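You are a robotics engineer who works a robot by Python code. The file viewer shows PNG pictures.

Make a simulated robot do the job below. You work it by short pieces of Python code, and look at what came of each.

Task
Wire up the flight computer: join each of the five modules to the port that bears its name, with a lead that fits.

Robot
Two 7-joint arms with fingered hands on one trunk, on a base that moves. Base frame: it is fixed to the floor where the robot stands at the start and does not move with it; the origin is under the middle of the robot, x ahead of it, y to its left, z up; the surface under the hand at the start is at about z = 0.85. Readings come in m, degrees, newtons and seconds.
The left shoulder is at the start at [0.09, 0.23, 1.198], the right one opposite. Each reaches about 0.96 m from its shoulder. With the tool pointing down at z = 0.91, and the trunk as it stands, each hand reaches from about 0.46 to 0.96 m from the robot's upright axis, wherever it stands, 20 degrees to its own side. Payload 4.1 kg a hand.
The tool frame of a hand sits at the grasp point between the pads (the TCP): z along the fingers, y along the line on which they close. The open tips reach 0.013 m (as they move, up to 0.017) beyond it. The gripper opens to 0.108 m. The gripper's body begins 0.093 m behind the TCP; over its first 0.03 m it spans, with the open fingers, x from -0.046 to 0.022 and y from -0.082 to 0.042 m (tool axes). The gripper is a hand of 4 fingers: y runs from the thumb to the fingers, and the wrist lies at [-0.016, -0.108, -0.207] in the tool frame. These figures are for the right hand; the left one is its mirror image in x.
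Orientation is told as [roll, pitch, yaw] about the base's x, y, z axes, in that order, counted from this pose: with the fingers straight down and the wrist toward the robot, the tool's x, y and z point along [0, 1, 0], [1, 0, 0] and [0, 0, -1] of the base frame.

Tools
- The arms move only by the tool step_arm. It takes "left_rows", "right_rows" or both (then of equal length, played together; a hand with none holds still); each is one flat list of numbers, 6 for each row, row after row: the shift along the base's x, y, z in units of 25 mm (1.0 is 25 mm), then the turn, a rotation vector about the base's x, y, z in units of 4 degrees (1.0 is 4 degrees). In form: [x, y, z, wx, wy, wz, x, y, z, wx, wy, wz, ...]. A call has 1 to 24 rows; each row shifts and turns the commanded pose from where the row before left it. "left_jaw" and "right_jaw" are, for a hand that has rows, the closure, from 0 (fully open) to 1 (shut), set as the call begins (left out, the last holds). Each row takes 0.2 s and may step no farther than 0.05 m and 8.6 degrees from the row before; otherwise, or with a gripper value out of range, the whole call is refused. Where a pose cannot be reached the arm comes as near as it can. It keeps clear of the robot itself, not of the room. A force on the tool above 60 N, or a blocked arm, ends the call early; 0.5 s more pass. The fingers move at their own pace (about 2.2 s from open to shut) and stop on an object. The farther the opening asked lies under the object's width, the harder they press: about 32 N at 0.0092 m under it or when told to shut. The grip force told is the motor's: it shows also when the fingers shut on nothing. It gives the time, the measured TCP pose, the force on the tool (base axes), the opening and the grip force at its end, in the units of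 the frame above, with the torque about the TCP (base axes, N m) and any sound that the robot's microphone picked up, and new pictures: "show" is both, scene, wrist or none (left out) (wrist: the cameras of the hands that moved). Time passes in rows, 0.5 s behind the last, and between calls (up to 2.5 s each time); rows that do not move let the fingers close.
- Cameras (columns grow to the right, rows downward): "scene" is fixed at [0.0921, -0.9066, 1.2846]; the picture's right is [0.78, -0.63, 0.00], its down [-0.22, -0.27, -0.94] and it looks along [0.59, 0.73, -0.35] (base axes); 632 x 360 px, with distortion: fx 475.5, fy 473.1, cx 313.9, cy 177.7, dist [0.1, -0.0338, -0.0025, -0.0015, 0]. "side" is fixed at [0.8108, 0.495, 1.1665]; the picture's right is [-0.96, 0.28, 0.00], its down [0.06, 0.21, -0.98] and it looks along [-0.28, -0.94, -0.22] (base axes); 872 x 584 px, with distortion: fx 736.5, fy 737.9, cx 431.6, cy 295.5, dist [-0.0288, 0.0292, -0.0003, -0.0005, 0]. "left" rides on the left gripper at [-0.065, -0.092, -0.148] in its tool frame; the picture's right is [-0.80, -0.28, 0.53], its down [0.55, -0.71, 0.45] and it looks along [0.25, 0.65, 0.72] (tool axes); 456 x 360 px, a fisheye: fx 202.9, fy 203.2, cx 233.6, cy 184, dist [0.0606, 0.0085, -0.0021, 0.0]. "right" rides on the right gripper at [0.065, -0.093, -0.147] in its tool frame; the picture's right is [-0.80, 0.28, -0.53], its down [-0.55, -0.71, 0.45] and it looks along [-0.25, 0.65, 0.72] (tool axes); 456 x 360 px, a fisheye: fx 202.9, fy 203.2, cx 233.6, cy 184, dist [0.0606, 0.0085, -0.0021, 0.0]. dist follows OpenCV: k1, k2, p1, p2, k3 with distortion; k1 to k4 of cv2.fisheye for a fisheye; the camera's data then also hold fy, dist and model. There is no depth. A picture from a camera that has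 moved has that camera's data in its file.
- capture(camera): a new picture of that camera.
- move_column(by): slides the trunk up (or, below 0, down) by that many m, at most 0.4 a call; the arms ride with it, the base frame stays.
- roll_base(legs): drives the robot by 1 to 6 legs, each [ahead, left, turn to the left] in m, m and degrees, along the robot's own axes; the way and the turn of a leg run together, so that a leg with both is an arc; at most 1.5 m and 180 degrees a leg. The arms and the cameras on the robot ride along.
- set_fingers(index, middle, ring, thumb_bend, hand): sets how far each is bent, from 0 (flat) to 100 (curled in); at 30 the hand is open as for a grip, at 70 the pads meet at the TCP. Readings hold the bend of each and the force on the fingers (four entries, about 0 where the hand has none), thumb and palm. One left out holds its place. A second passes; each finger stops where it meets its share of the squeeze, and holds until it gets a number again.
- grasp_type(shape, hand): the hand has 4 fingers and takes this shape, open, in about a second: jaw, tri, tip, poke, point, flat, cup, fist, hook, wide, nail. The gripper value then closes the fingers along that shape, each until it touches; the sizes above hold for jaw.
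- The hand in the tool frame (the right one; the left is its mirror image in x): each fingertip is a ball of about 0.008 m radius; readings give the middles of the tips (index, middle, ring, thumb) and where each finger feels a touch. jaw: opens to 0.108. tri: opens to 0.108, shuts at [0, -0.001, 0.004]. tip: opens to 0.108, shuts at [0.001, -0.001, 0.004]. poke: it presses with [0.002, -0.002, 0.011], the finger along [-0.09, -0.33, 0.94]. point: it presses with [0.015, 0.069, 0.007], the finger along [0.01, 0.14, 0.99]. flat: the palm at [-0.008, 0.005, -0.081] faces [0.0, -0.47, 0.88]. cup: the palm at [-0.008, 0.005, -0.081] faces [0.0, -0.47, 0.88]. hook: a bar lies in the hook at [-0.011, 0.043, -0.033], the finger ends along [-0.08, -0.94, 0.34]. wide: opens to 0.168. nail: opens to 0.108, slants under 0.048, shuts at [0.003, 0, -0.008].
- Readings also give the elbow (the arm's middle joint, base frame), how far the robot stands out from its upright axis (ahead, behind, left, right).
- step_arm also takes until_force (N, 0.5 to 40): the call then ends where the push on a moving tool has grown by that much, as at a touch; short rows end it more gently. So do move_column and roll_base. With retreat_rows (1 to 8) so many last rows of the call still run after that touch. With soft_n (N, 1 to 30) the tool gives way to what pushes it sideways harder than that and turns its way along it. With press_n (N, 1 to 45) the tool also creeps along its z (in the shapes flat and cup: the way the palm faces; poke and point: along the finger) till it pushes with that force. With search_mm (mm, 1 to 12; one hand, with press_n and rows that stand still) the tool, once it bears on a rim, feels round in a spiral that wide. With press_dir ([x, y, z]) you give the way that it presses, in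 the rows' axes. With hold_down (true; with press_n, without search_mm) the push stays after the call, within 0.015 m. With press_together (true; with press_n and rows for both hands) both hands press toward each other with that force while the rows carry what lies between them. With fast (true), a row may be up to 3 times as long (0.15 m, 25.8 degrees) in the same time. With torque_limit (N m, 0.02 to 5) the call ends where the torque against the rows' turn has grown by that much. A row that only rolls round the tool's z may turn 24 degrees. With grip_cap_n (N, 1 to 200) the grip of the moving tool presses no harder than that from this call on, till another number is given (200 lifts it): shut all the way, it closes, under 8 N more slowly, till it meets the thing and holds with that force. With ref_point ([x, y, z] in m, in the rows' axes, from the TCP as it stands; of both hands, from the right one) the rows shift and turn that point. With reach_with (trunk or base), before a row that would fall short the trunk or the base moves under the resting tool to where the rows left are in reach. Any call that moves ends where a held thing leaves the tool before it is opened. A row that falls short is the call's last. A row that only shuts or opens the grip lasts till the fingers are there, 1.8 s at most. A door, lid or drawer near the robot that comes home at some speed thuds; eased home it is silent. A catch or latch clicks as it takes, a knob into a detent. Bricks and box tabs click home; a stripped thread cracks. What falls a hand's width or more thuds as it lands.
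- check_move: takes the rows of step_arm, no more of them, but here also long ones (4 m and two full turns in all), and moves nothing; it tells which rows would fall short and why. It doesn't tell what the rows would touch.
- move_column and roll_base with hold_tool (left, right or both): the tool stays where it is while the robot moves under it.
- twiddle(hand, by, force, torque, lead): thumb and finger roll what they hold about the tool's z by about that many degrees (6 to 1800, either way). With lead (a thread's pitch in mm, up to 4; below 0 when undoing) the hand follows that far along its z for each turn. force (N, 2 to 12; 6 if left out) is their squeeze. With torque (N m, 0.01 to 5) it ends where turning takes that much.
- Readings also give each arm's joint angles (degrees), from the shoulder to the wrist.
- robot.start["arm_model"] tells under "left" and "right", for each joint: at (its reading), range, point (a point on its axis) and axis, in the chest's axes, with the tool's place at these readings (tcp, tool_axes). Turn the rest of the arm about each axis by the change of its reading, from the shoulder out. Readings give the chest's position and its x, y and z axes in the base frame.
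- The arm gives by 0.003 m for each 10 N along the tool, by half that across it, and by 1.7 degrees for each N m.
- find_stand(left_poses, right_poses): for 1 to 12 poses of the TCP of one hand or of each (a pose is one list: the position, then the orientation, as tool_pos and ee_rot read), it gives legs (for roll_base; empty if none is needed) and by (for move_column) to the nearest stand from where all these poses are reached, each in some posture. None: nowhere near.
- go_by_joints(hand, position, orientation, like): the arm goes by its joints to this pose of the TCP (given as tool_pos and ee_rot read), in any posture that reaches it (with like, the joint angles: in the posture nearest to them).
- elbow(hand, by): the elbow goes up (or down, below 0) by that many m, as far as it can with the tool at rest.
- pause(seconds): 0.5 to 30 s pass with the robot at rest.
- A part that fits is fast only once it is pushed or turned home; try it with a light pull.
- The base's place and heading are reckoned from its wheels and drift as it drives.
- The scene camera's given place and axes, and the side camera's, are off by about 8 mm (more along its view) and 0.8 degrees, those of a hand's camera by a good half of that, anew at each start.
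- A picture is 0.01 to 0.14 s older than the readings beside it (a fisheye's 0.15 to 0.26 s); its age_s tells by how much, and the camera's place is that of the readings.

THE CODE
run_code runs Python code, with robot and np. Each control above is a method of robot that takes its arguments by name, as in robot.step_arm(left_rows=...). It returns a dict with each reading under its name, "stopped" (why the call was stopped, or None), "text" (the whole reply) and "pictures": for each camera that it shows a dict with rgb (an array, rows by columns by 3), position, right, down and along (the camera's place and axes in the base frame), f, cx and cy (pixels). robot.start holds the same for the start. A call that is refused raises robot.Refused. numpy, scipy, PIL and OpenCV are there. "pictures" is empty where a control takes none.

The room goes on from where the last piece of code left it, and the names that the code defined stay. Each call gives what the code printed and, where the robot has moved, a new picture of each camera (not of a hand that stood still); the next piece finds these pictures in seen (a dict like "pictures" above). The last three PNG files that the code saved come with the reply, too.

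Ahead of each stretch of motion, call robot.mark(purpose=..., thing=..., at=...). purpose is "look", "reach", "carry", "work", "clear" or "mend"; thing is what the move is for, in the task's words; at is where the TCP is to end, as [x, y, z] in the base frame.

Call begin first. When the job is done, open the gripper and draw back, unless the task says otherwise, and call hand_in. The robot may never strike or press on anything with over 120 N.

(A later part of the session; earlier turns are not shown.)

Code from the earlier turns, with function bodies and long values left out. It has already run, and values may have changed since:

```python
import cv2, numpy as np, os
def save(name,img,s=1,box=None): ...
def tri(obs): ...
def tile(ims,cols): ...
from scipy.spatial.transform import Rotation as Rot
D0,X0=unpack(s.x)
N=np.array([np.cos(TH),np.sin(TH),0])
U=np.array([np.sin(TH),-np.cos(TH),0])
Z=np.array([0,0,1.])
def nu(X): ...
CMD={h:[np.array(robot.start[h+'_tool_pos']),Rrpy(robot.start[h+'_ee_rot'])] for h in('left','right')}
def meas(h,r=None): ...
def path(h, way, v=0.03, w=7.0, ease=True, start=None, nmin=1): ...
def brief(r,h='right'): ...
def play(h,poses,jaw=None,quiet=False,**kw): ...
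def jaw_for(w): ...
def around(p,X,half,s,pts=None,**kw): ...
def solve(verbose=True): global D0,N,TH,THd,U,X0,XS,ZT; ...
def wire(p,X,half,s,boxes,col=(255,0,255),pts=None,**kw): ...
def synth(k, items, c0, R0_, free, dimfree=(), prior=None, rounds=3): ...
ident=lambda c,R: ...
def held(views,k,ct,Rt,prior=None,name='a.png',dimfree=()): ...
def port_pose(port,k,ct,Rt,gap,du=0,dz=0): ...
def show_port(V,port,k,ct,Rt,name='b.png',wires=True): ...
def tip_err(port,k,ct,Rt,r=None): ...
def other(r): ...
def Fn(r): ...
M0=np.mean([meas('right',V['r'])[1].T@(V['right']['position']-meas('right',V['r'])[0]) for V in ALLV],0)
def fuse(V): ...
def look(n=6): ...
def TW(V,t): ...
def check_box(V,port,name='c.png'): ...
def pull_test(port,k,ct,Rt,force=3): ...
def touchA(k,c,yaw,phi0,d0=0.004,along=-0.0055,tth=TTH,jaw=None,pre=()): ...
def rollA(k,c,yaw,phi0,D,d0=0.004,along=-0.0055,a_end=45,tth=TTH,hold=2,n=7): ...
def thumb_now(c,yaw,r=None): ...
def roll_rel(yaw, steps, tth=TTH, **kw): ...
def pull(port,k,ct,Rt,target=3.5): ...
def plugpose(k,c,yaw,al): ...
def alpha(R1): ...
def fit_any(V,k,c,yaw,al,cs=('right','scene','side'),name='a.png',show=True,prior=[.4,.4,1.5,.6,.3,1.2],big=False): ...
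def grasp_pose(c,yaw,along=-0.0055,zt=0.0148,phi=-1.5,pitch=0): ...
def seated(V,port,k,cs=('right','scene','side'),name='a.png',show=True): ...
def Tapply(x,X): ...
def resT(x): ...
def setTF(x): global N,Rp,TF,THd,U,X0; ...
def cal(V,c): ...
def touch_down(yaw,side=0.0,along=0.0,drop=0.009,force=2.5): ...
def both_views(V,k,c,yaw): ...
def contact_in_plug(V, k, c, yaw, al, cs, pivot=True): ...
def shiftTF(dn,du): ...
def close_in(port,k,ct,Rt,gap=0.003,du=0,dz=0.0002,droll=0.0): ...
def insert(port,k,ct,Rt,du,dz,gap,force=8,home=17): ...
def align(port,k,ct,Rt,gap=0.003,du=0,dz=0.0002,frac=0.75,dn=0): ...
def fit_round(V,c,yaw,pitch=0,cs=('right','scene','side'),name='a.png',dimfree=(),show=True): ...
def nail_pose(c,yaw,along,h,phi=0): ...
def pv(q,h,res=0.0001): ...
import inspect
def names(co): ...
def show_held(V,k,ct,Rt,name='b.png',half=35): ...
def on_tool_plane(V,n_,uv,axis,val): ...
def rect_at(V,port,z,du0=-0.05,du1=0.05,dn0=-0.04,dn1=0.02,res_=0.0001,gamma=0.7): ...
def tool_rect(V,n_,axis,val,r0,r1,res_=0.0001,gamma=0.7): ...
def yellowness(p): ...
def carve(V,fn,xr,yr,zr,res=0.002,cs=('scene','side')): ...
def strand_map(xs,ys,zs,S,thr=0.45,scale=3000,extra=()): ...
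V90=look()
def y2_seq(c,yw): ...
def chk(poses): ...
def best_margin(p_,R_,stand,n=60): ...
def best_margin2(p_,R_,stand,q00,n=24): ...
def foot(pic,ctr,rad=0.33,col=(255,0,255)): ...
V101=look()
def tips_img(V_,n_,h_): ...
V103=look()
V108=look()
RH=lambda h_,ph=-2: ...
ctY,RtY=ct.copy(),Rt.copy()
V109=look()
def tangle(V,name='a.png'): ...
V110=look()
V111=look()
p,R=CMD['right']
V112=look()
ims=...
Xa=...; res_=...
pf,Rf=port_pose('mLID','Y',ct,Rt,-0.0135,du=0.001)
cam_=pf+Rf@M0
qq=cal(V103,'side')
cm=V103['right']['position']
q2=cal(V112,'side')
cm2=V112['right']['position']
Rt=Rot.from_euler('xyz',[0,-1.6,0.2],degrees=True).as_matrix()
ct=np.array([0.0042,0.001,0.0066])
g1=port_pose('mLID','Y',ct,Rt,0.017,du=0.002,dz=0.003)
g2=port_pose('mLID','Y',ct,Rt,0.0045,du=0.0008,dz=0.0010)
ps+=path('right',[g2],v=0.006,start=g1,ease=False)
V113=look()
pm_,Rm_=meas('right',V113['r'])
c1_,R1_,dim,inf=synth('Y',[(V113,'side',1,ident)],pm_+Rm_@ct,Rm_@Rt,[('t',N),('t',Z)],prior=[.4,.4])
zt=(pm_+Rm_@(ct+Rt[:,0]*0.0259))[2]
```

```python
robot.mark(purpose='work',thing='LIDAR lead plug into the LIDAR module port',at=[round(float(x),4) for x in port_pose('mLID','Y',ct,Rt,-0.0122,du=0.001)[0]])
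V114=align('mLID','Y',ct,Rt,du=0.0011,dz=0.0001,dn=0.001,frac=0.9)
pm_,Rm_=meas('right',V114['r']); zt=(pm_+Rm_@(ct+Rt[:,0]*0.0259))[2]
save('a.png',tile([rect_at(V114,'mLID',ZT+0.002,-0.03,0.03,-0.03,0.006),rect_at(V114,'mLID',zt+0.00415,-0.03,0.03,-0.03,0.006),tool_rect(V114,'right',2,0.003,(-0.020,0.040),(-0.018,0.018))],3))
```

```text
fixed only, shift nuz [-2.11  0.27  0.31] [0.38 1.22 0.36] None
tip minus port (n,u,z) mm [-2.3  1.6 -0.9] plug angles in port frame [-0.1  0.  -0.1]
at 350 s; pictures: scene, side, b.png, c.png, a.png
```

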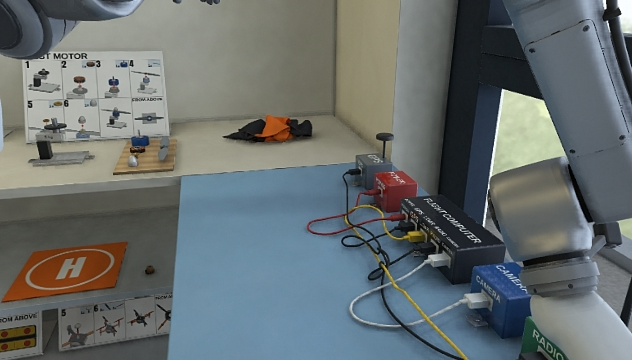

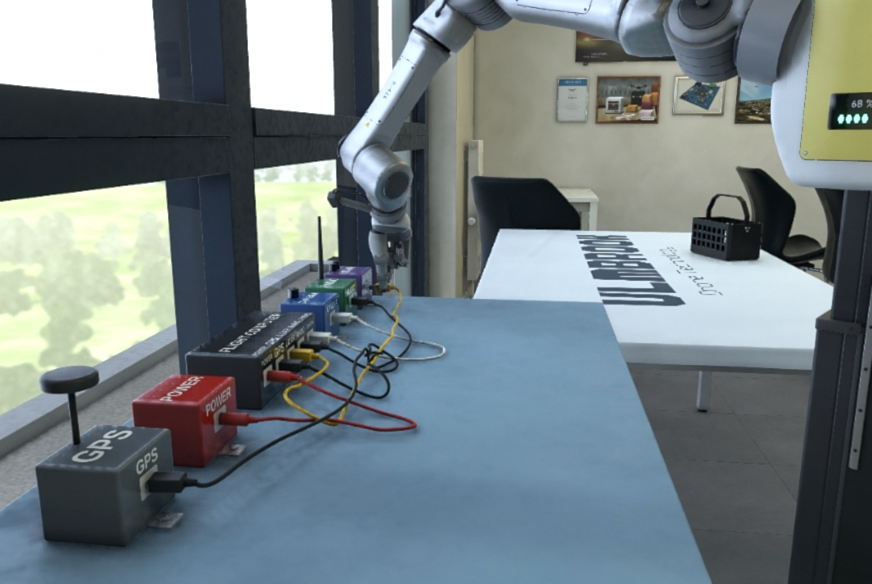

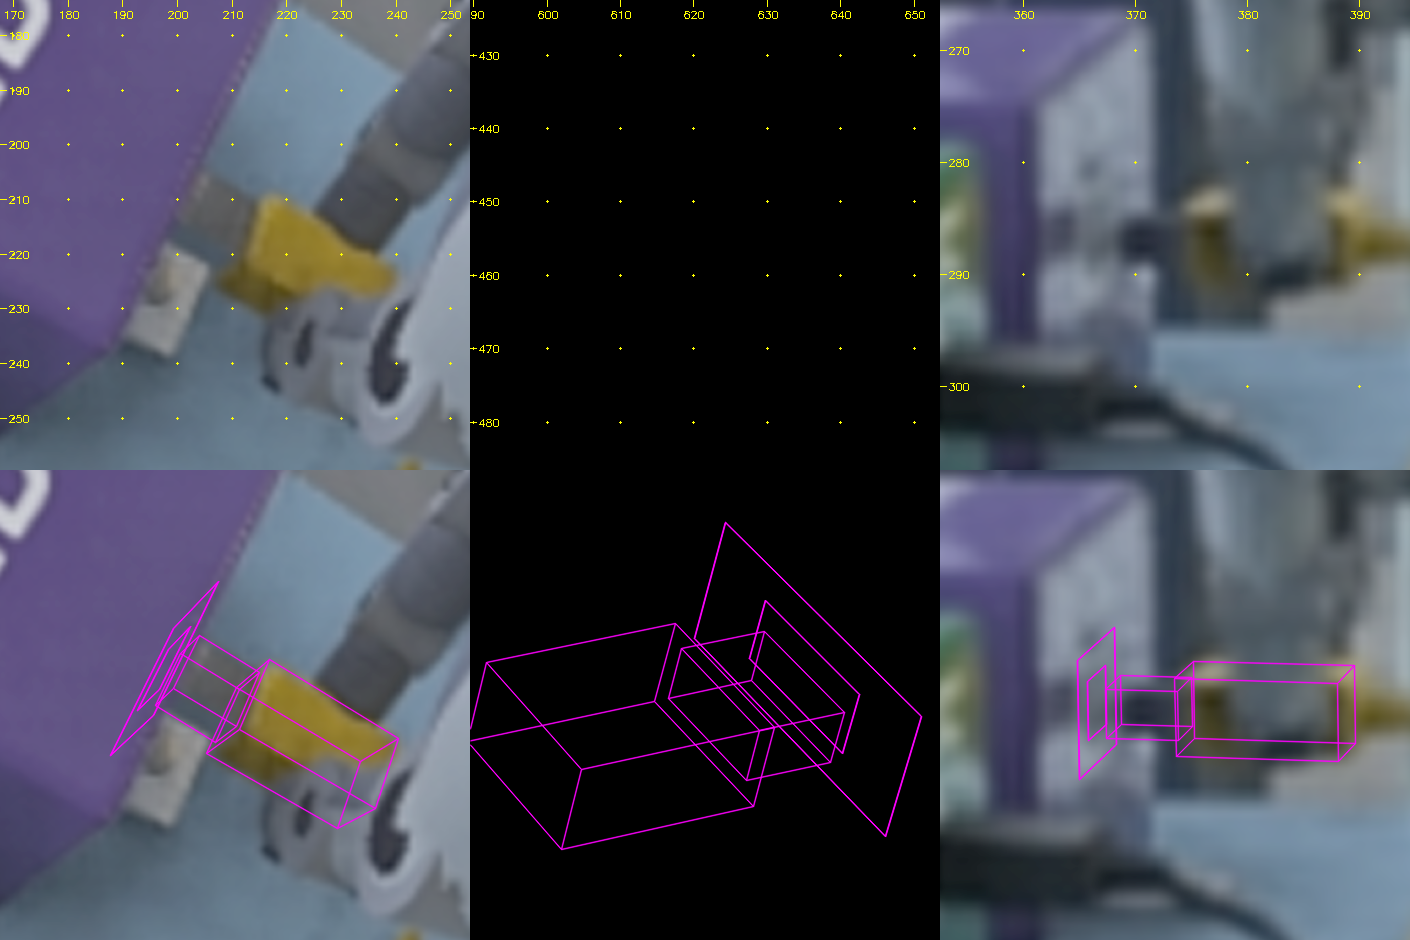

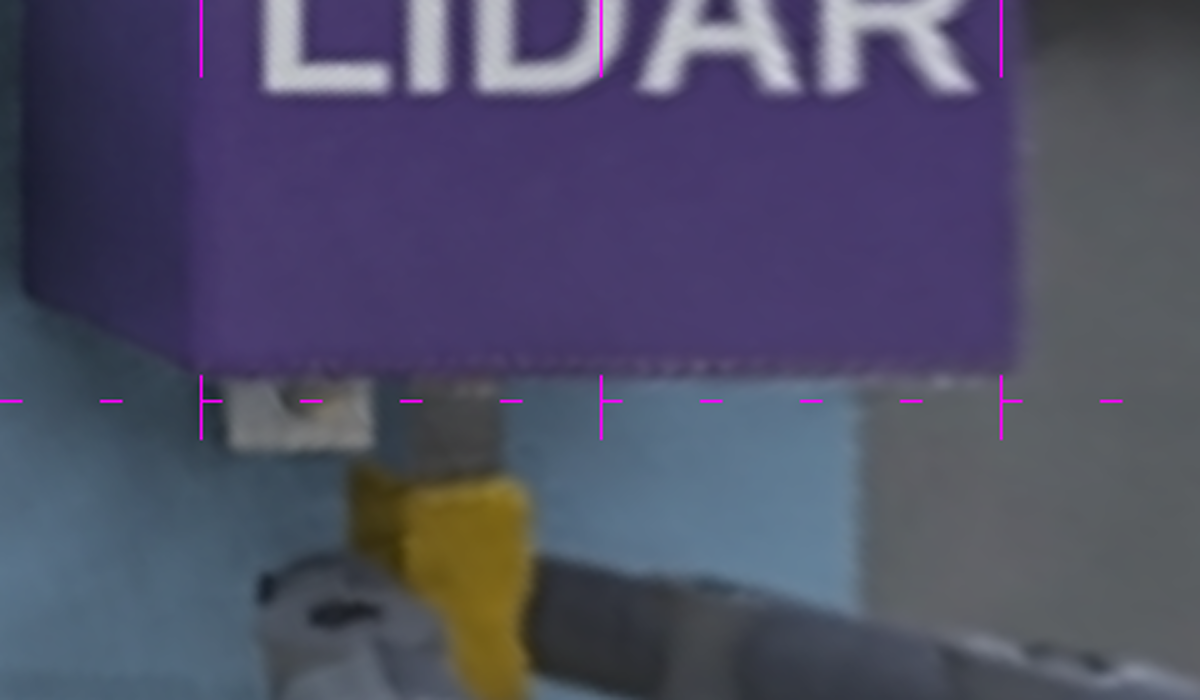

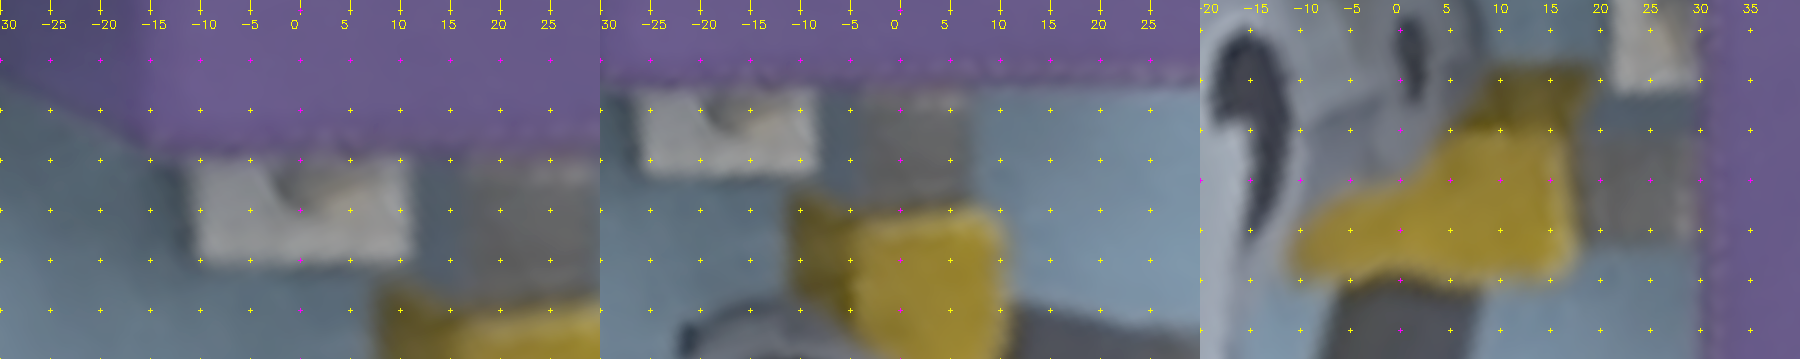

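```python
r=insert('mLID','Y',ct,Rt,-0.0002,0.0009,0.004)
V115=look()
show_port(V115,'mLID','Y',ct,Rt)
```

```text
push: tip-port [8.8 1.9 1.7] F [-2.6 -0.6 -0.7] [1.4, -0.3, -114.9] ['stopped in row 9 (right hand):']
home: tip-port [16.   2.2 -0.1] F [-16.4   0.6  -0.4] [-0.01, 0.04, -0.03] [1.3, -0.1, -115.4] 0.0126 ['heard: snap']
tip minus port (n,u,z) mm [16.   2.1  0.3] plug angles in port frame [-0.1 -0.3  0.3]
at 355 s; pictures: scene, right, side, b.png
```

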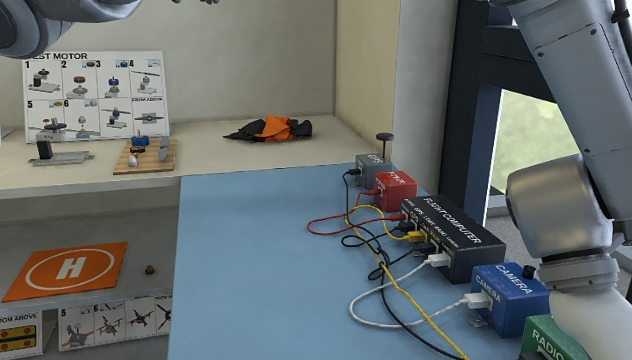

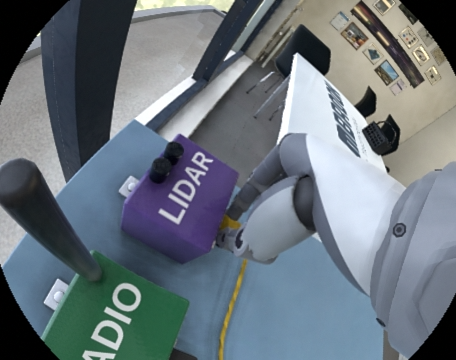

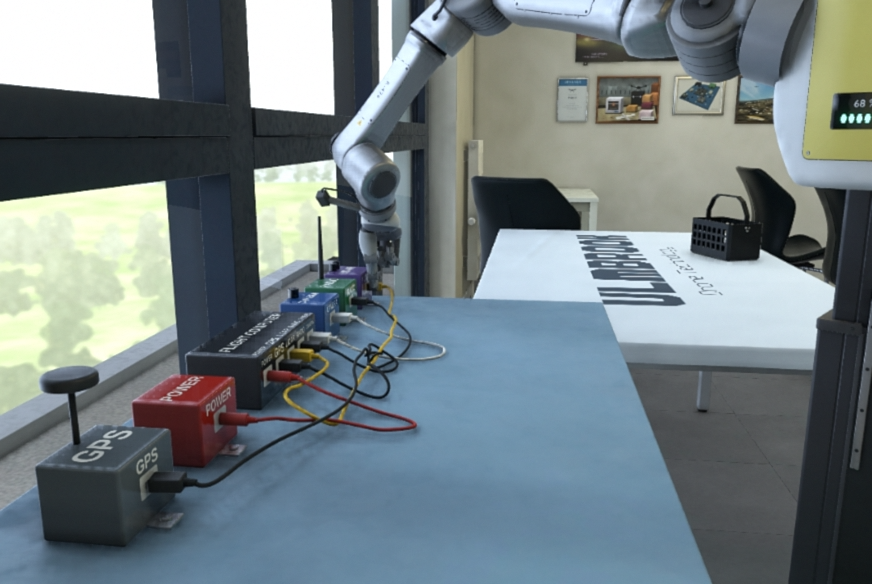

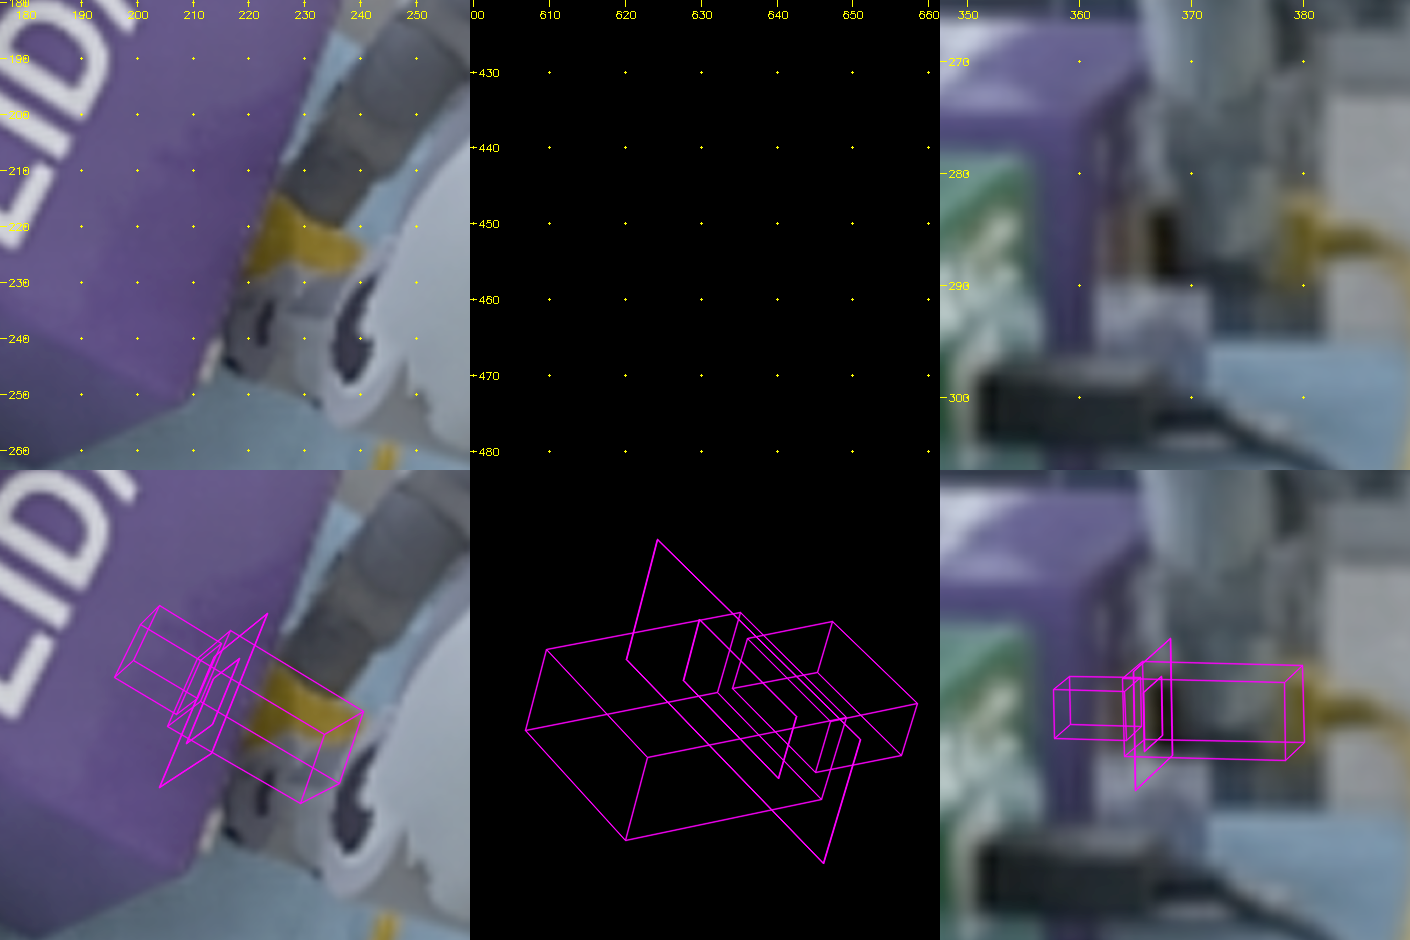

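```python
r=pull('mLID','Y',ct,Rt,target=3)
V116=look()
for port,k in (('mGPS','A'),('mPOW','R'),('fPOW','R'),('fGPS','A'),('fLID','Y'),('fRAD','B'),('fCAM','W'),('mCAM','W')):
    seated(V101,port,k,cs=('scene','side'),show=False); seated(V116,port,k,cs=('scene','side'),show=False)
ims=[]
for V_ in (V101,V112,V116):
    ims+=[wire(cal(V_,'side'),X0['mGPS']-N*0.015,32,450/64,[],gamma=0.65),wire(cal(V_,'scene'),X0['mGPS']-N*0.015,14,450/28,[],gamma=0.65),wire(cal(V_,'side'),X0['mPOW']-N*0.015,28,450/56,[],gamma=0.65),wire(cal(V_,'scene'),X0['mPOW']-N*0.015,15,450/30,[],gamma=0.65)]
save('a.png',tile(ims,4))
```

```text
pull 8.0 mm: tip-port [14.8  1.4  1. ] F [-1.3  1.8 -2.3] []
mGPS gap -0.6 mm u,z [ 1.1 -0.5] angles [-0.  -0.1  1.5] rms 0.73 [0.15 0.21 0.12 0.23 0.13]
mGPS gap -0.3 mm u,z [ 3.3 -0.4] angles [-0.   0.2 -4.7] rms 0.71 [0.13 0.19 0.11 0.24 0.12]
mPOW gap -0.7 mm u,z [0.1 0.2] angles [-0.3  3.8 -3.8] rms 0.92 [0.21 0.36 0.18 0.39 0.2 ]
mPOW gap -0.5 mm u,z [-0.   0.6] angles [-0.5  4.1 -6.9] rms 0.90 [0.18 0.31 0.15 0.36 0.18]
fPOW gap -0.3 mm u,z [0.7 0.2] angles [0.2 4.  2.4] rms 0.83 [0.15 0.24 0.12 0.29 0.15]
fPOW gap -0.3 mm u,z [0.7 0.1] angles [0.1 3.1 1.5] rms 0.87 [0.14 0.23 0.12 0.28 0.16]
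fGPS gap 0.4 mm u,z [ 1.3 -0.1] angles [0.1 2.3 3. ] rms 0.86 [0.14 0.22 0.1  0.32 0.15]
fGPS gap 0.5 mm u,z [ 1.4 -0.1] angles [0.2 2.7 4.1] rms 0.87 [0.12 0.21 0.09 0.31 0.14]
fLID gap 0.5 mm u,z [-0.   0.4] angles [0.  0.1 1.5] rms 0.96 [0.11 0.14 0.07 0.24 0.13]
fLID gap 0.3 mm u,z [0.2 0.5] angles [0.  0.8 3.3] rms 0.97 [0.1  0.13 0.06 0.21 0.12]
fRAD gap 1.4 mm u,z [0.9 1.1] angles [0.1 3.  1.9] rms 0.90 [0.14 0.25 0.13 0.34 0.16]
fRAD gap 1.4 mm u,z [0.7 1.1] angles [0.1 2.9 1.2] rms 0.91 [0.14 0.23 0.12 0.35 0.14]
fCAM gap 0.2 mm u,z [-0.1 -0.2] angles [-0.   2.2 -0.5] rms 0.85 [0.12 0.12 0.06 0.19 0.12]
fCAM gap -0.0 mm u,z [-0.  -0.1] angles [-0.   1.2 -1.6] rms 0.85 [0.1  0.11 0.06 0.15 0.12]
mCAM gap 1.3 mm u,z [-0.4  1.1] angles [-0.  -0.3  2.2] rms 0.85 [0.1  0.12 0.08 0.15 0.11]
mCAM gap 1.5 mm u,z [-0.2  1.1] angles [0.  0.2 2.1] rms 0.86 [0.11 0.11 0.07 0.16 0.11]
at 356 s; pictures: scene, side, a.png
```

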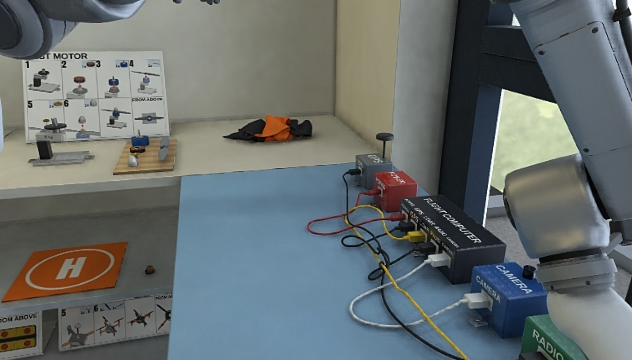

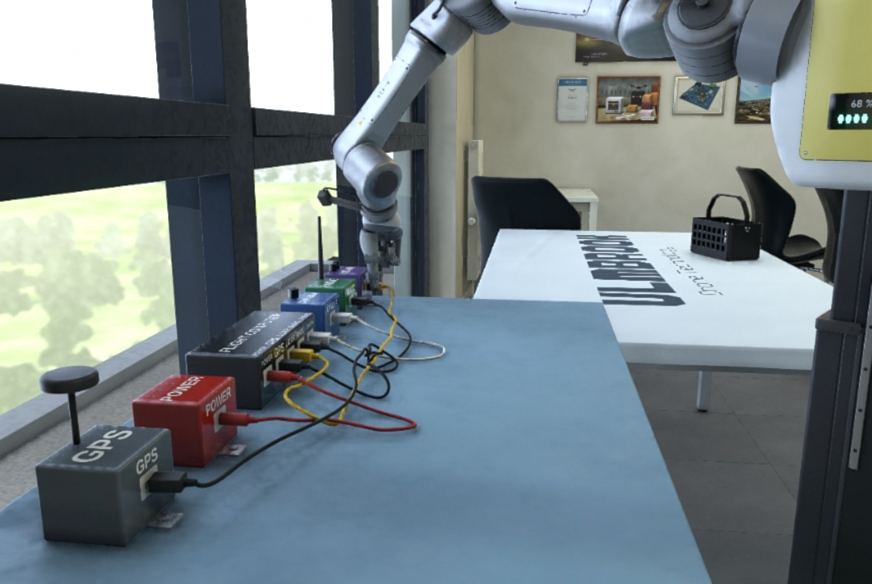

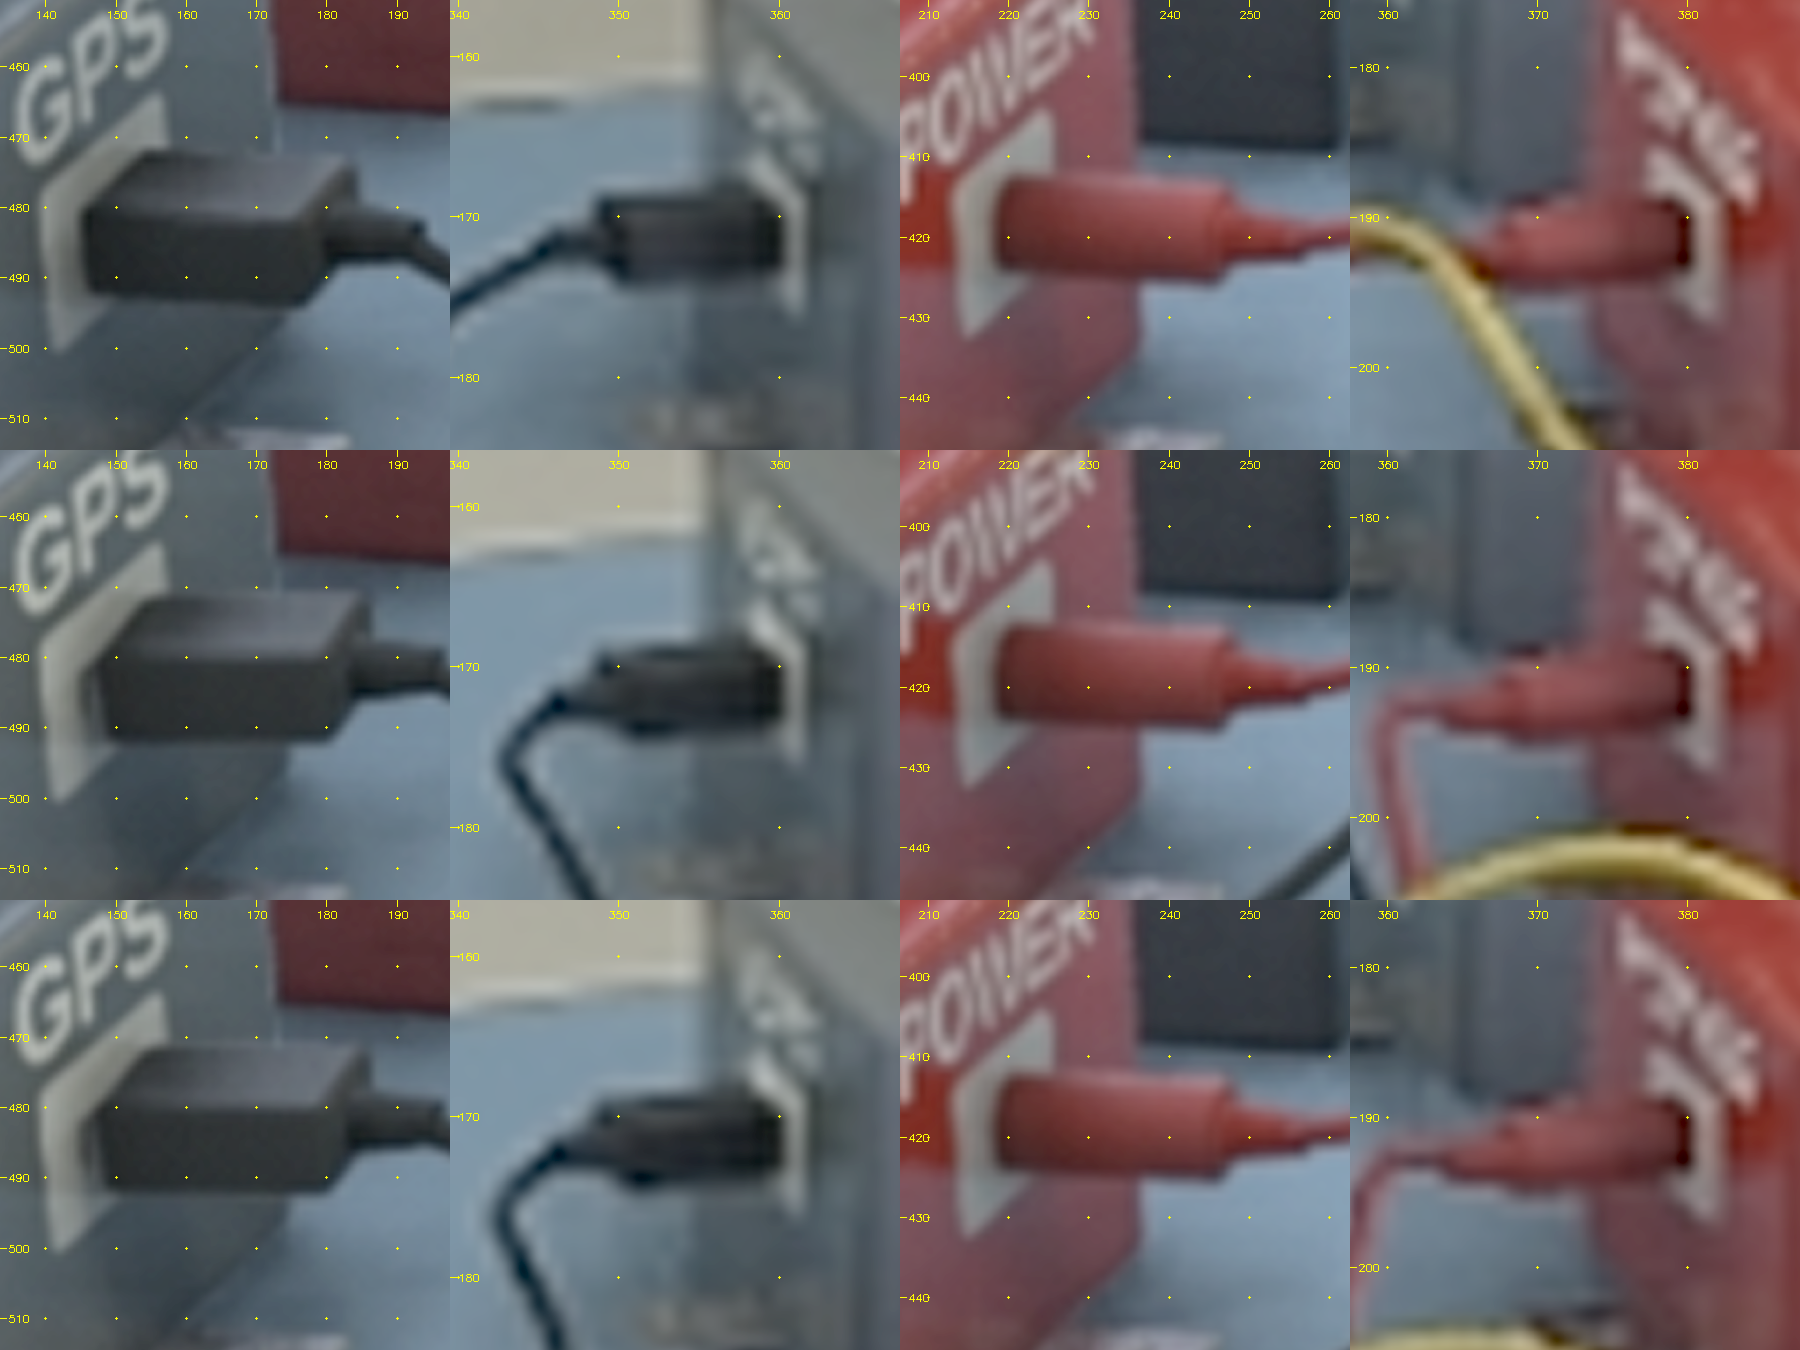

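```python
p,R=CMD['right']
r=play('right',[(p-N*0.001,R),(p-N*0.002,R),(p-N*0.002,R),(p-N*0.002,R)],quiet=True); e=tip_err('mLID','Y',ct,Rt); print('pull',np.round(e*1000,1),Fn(r),r.get('right_mean force'),other(r))
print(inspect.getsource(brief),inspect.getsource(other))
```

```text
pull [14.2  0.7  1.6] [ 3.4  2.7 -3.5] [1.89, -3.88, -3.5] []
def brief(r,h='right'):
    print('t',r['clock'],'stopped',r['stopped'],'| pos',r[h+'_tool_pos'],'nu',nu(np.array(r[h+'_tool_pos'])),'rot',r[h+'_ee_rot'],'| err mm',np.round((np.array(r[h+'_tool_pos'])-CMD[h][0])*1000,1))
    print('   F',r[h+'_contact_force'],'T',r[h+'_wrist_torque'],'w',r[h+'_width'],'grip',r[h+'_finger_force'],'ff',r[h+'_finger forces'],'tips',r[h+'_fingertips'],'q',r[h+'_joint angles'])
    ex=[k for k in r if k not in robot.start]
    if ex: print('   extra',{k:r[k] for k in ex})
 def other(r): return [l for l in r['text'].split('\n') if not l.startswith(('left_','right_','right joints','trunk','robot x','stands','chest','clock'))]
at 358 s; pictures: scene, side
```

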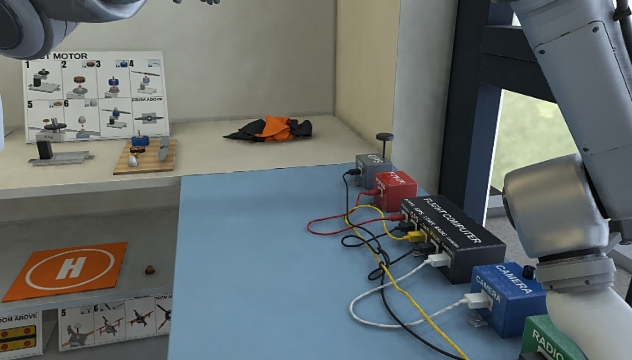

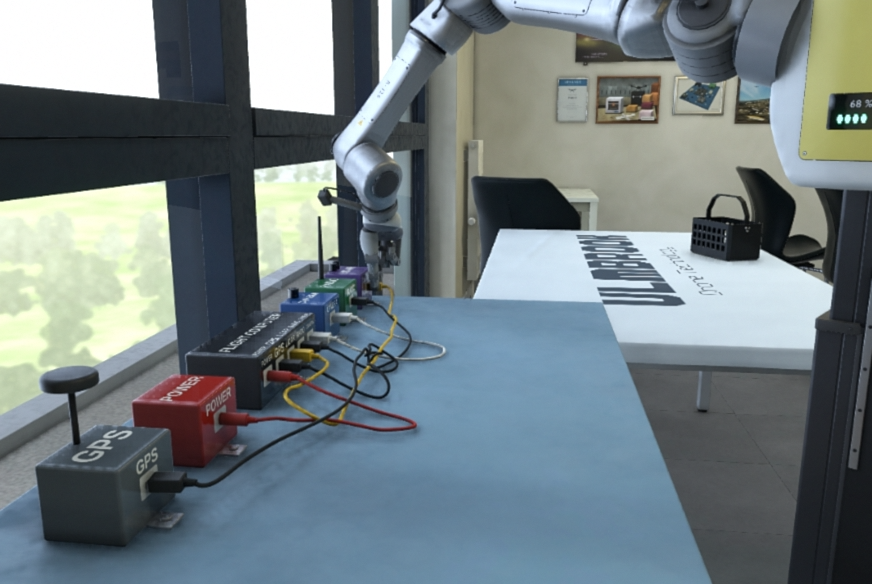

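```python
p,R=CMD['right']; p1=p+N*0.0018+U*0.001-Z*0.0012
up1=(p1+Z*0.016-N*0.003,R); fin=(p1+Z*0.13-N*0.12-U*0.09,RH(-25,0))
robot.mark(purpose='clear',thing='LIDAR lead plug in the LIDAR module',at=[round(float(x),4) for x in fin[0]])
r=play('right',[(p1,R)]*3,jaw=jaw_for(0.026),grip_cap_n=4,quiet=True); print(r['right_width'],Fn(r),r['right_finger forces'],other(r))
if r['right_width']>0.02 and max(r['right_finger forces'])<0.6:
    up2=(p1+Z*0.04-N*0.014,R)
    r=play('right',path('right',[up1],v=0.008,ease=False)+path('right',[up2],v=0.015,ease=False,start=up1),quiet=True); print(r['stopped'],other(r))
    r=play('right',path('right',[fin],v=0.022),jaw=0.0); print(other(r))
    V117=look()
    seated(V117,'mLID','Y',cs=('right','side'),name='a.png'); seated(V117,'mRAD','B',cs=('right','side'),name='b.png'); seated(V117,'mCAM','W',name='c.png')
```

```text
0.0289 [ 0.4 -0.  -0.3] [0.0, 0.1, 0.0, 0.1, 0.0, 0.0] []
None []
t 362.7 stopped None | pos [0.4452, -0.6948, 1.0213] nu [0.6987 0.439  1.0213] rot [0.6, 0.1, -115.3] | err mm [ 2.7 -0.5 -0.8]
   F [-0.4, 0.4, -0.5] T [0.02, 0.02, 0.0] w 0.1038 grip 0.0 ff [0.0, 0.0, 0.0, 0.1, 0.0, 0.1] tips [[-0.0007, 0.0598, 0.0031], [-0.0092, -0.0045, -0.0515], [-0.0265, -0.008, -0.0588], [-0.0067, -0.0608, 0.002]] q [32.6, 129.3, -84.8, 114.1, -94.8, 67.1, -32.6]
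   extra {"right joints allow a turn about the tool's z of": [230.0, -230.0]}
[]
mLID gap 0.9 mm u,z [-0.4  0.4] angles [-0.1  2.3 -1.6] rms 0.96 [0.19 0.24 0.23 0.33 0.33]
mRAD gap 2.0 mm u,z [-1.9 -0.2] angles [0.4 5.3 4.7] rms 0.73 [0.18 0.21 0.23 0.29 0.34]
mCAM gap 1.6 mm u,z [-0.9  0.8] angles [-0.  -1.6  1.3] rms 0.88 [0.07 0.07 0.07 0.11 0.12]
at 363 s; pictures: scene, right, side, a.png, b.png, c.png
```

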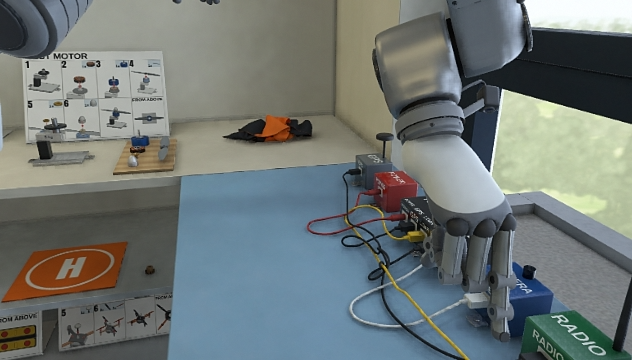

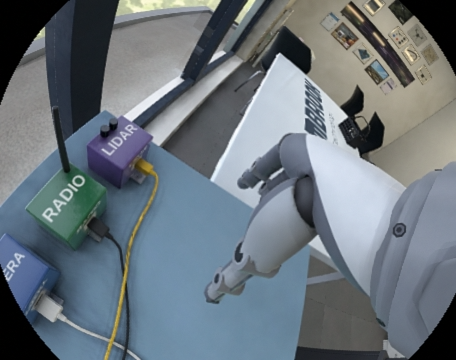

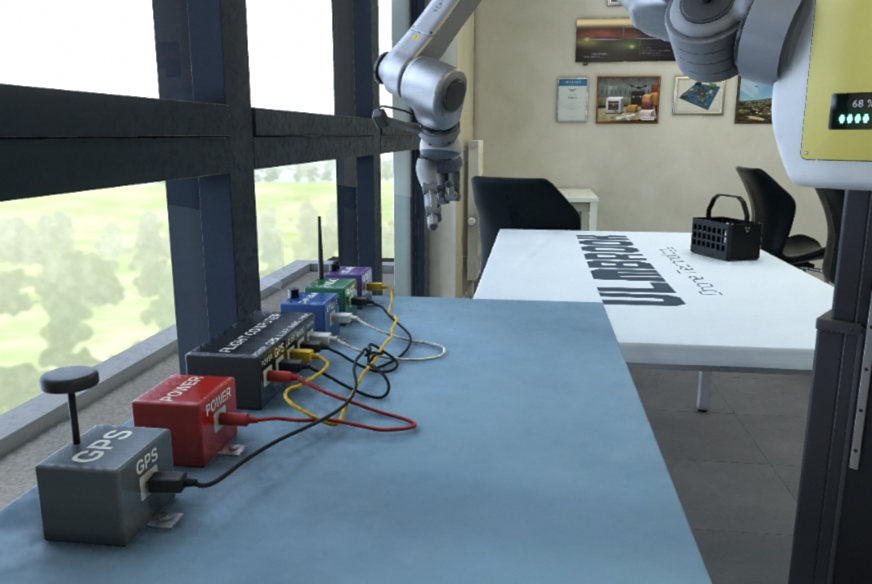

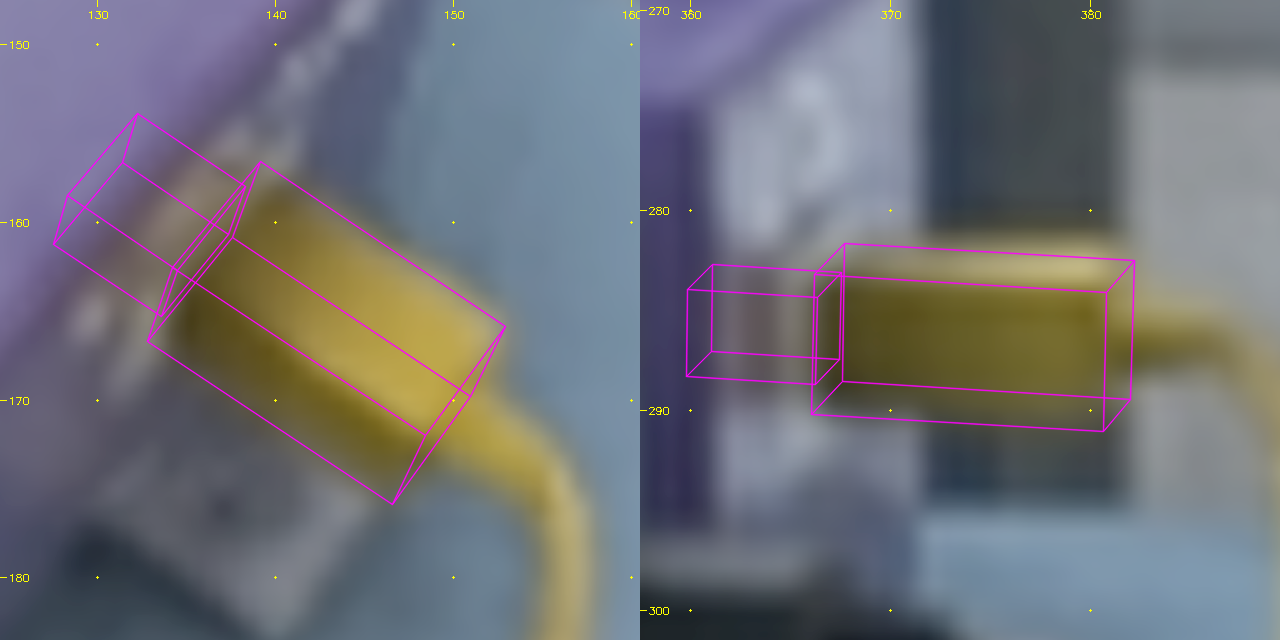

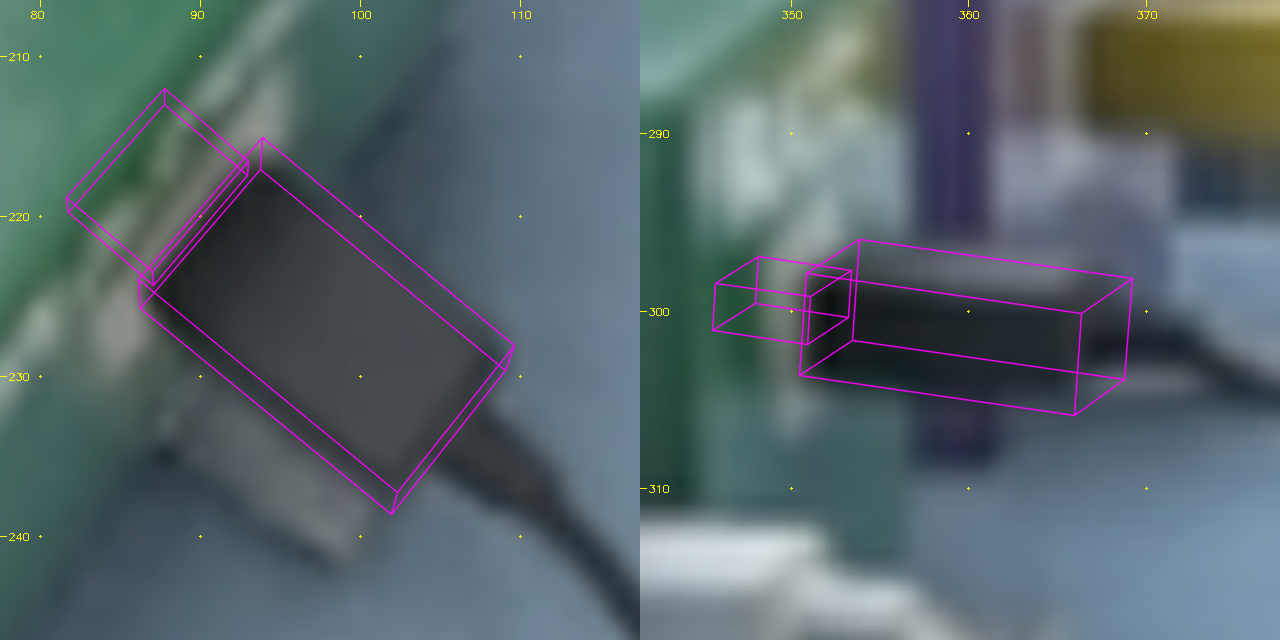

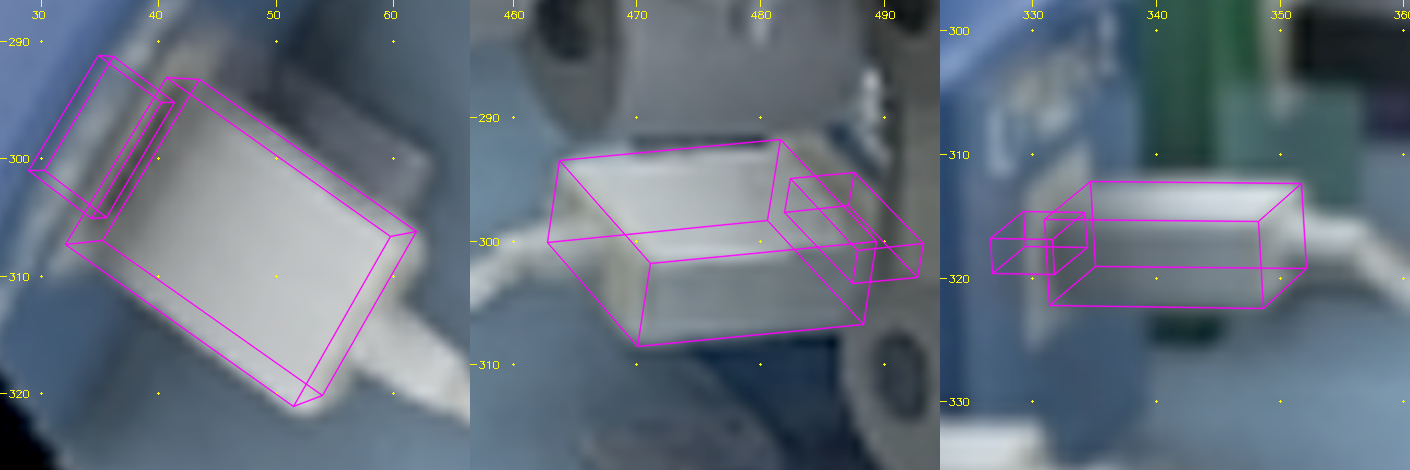

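```python
def close(V_,n_,port,mm=26,px=370):
    qq=cal(V_,n_); Xm=X0[port]-N*0.012; h_=max(8,int(round(mm*qq['f']/np.linalg.norm(qq['position']-Xm)/1000)))
    im=cv2.resize(wire(qq,Xm,h_,px/(2*h_),[],gamma=0.65,step=0),(px,px)); cv2.putText(im,port+' '+n_,(5,px-8),0,0.6,(255,255,0),2); return im
ims=[close(V90,'side','mRAD'),close(V117,'side','mRAD'),close(V110,'right','mRAD'),close(V111,'right','mRAD'),close(V117,'right','mRAD'),
     close(V101,'scene','mCAM'),close(V111,'scene','mCAM'),close(V109,'right','mCAM'),close(V110,'right','mCAM'),close(V117,'right','mLID')]
save('a.png',tile(ims,5))
ims=[close(V_,'scene',pt) for V_ in (V101,V116) for pt in('fPOW','fGPS','fLID','fRAD','fCAM')]
save('b.png',tile(ims,5))
for V_ in (V90,V101,V117): seated(V_,'mRAD','B',cs=('side',),show=False)
save('c.png',wire(cal(V117,'side'),np.array([0.69,-0.36,ZT+0.02]),175,3,[],gamma=0.8,step=0))
```

```text
mRAD gap 1.3 mm u,z [-0.6 -0.4] angles [0.1 2.8 1.8] rms 0.78 [0.47 1.19 0.35 0.94 0.4 ]
mRAD gap 1.4 mm u,z [-0.  -0.8] angles [0.3 3.1 5. ] rms 0.78 [0.5  1.22 0.36 0.96 0.41]
mRAD gap 1.5 mm u,z [-0.  -0.5] angles [0.4 4.4 5.2] rms 0.78 [0.54 1.35 0.38 1.07 0.45]
at 363 s; pictures: a.png, b.png, c.png
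```

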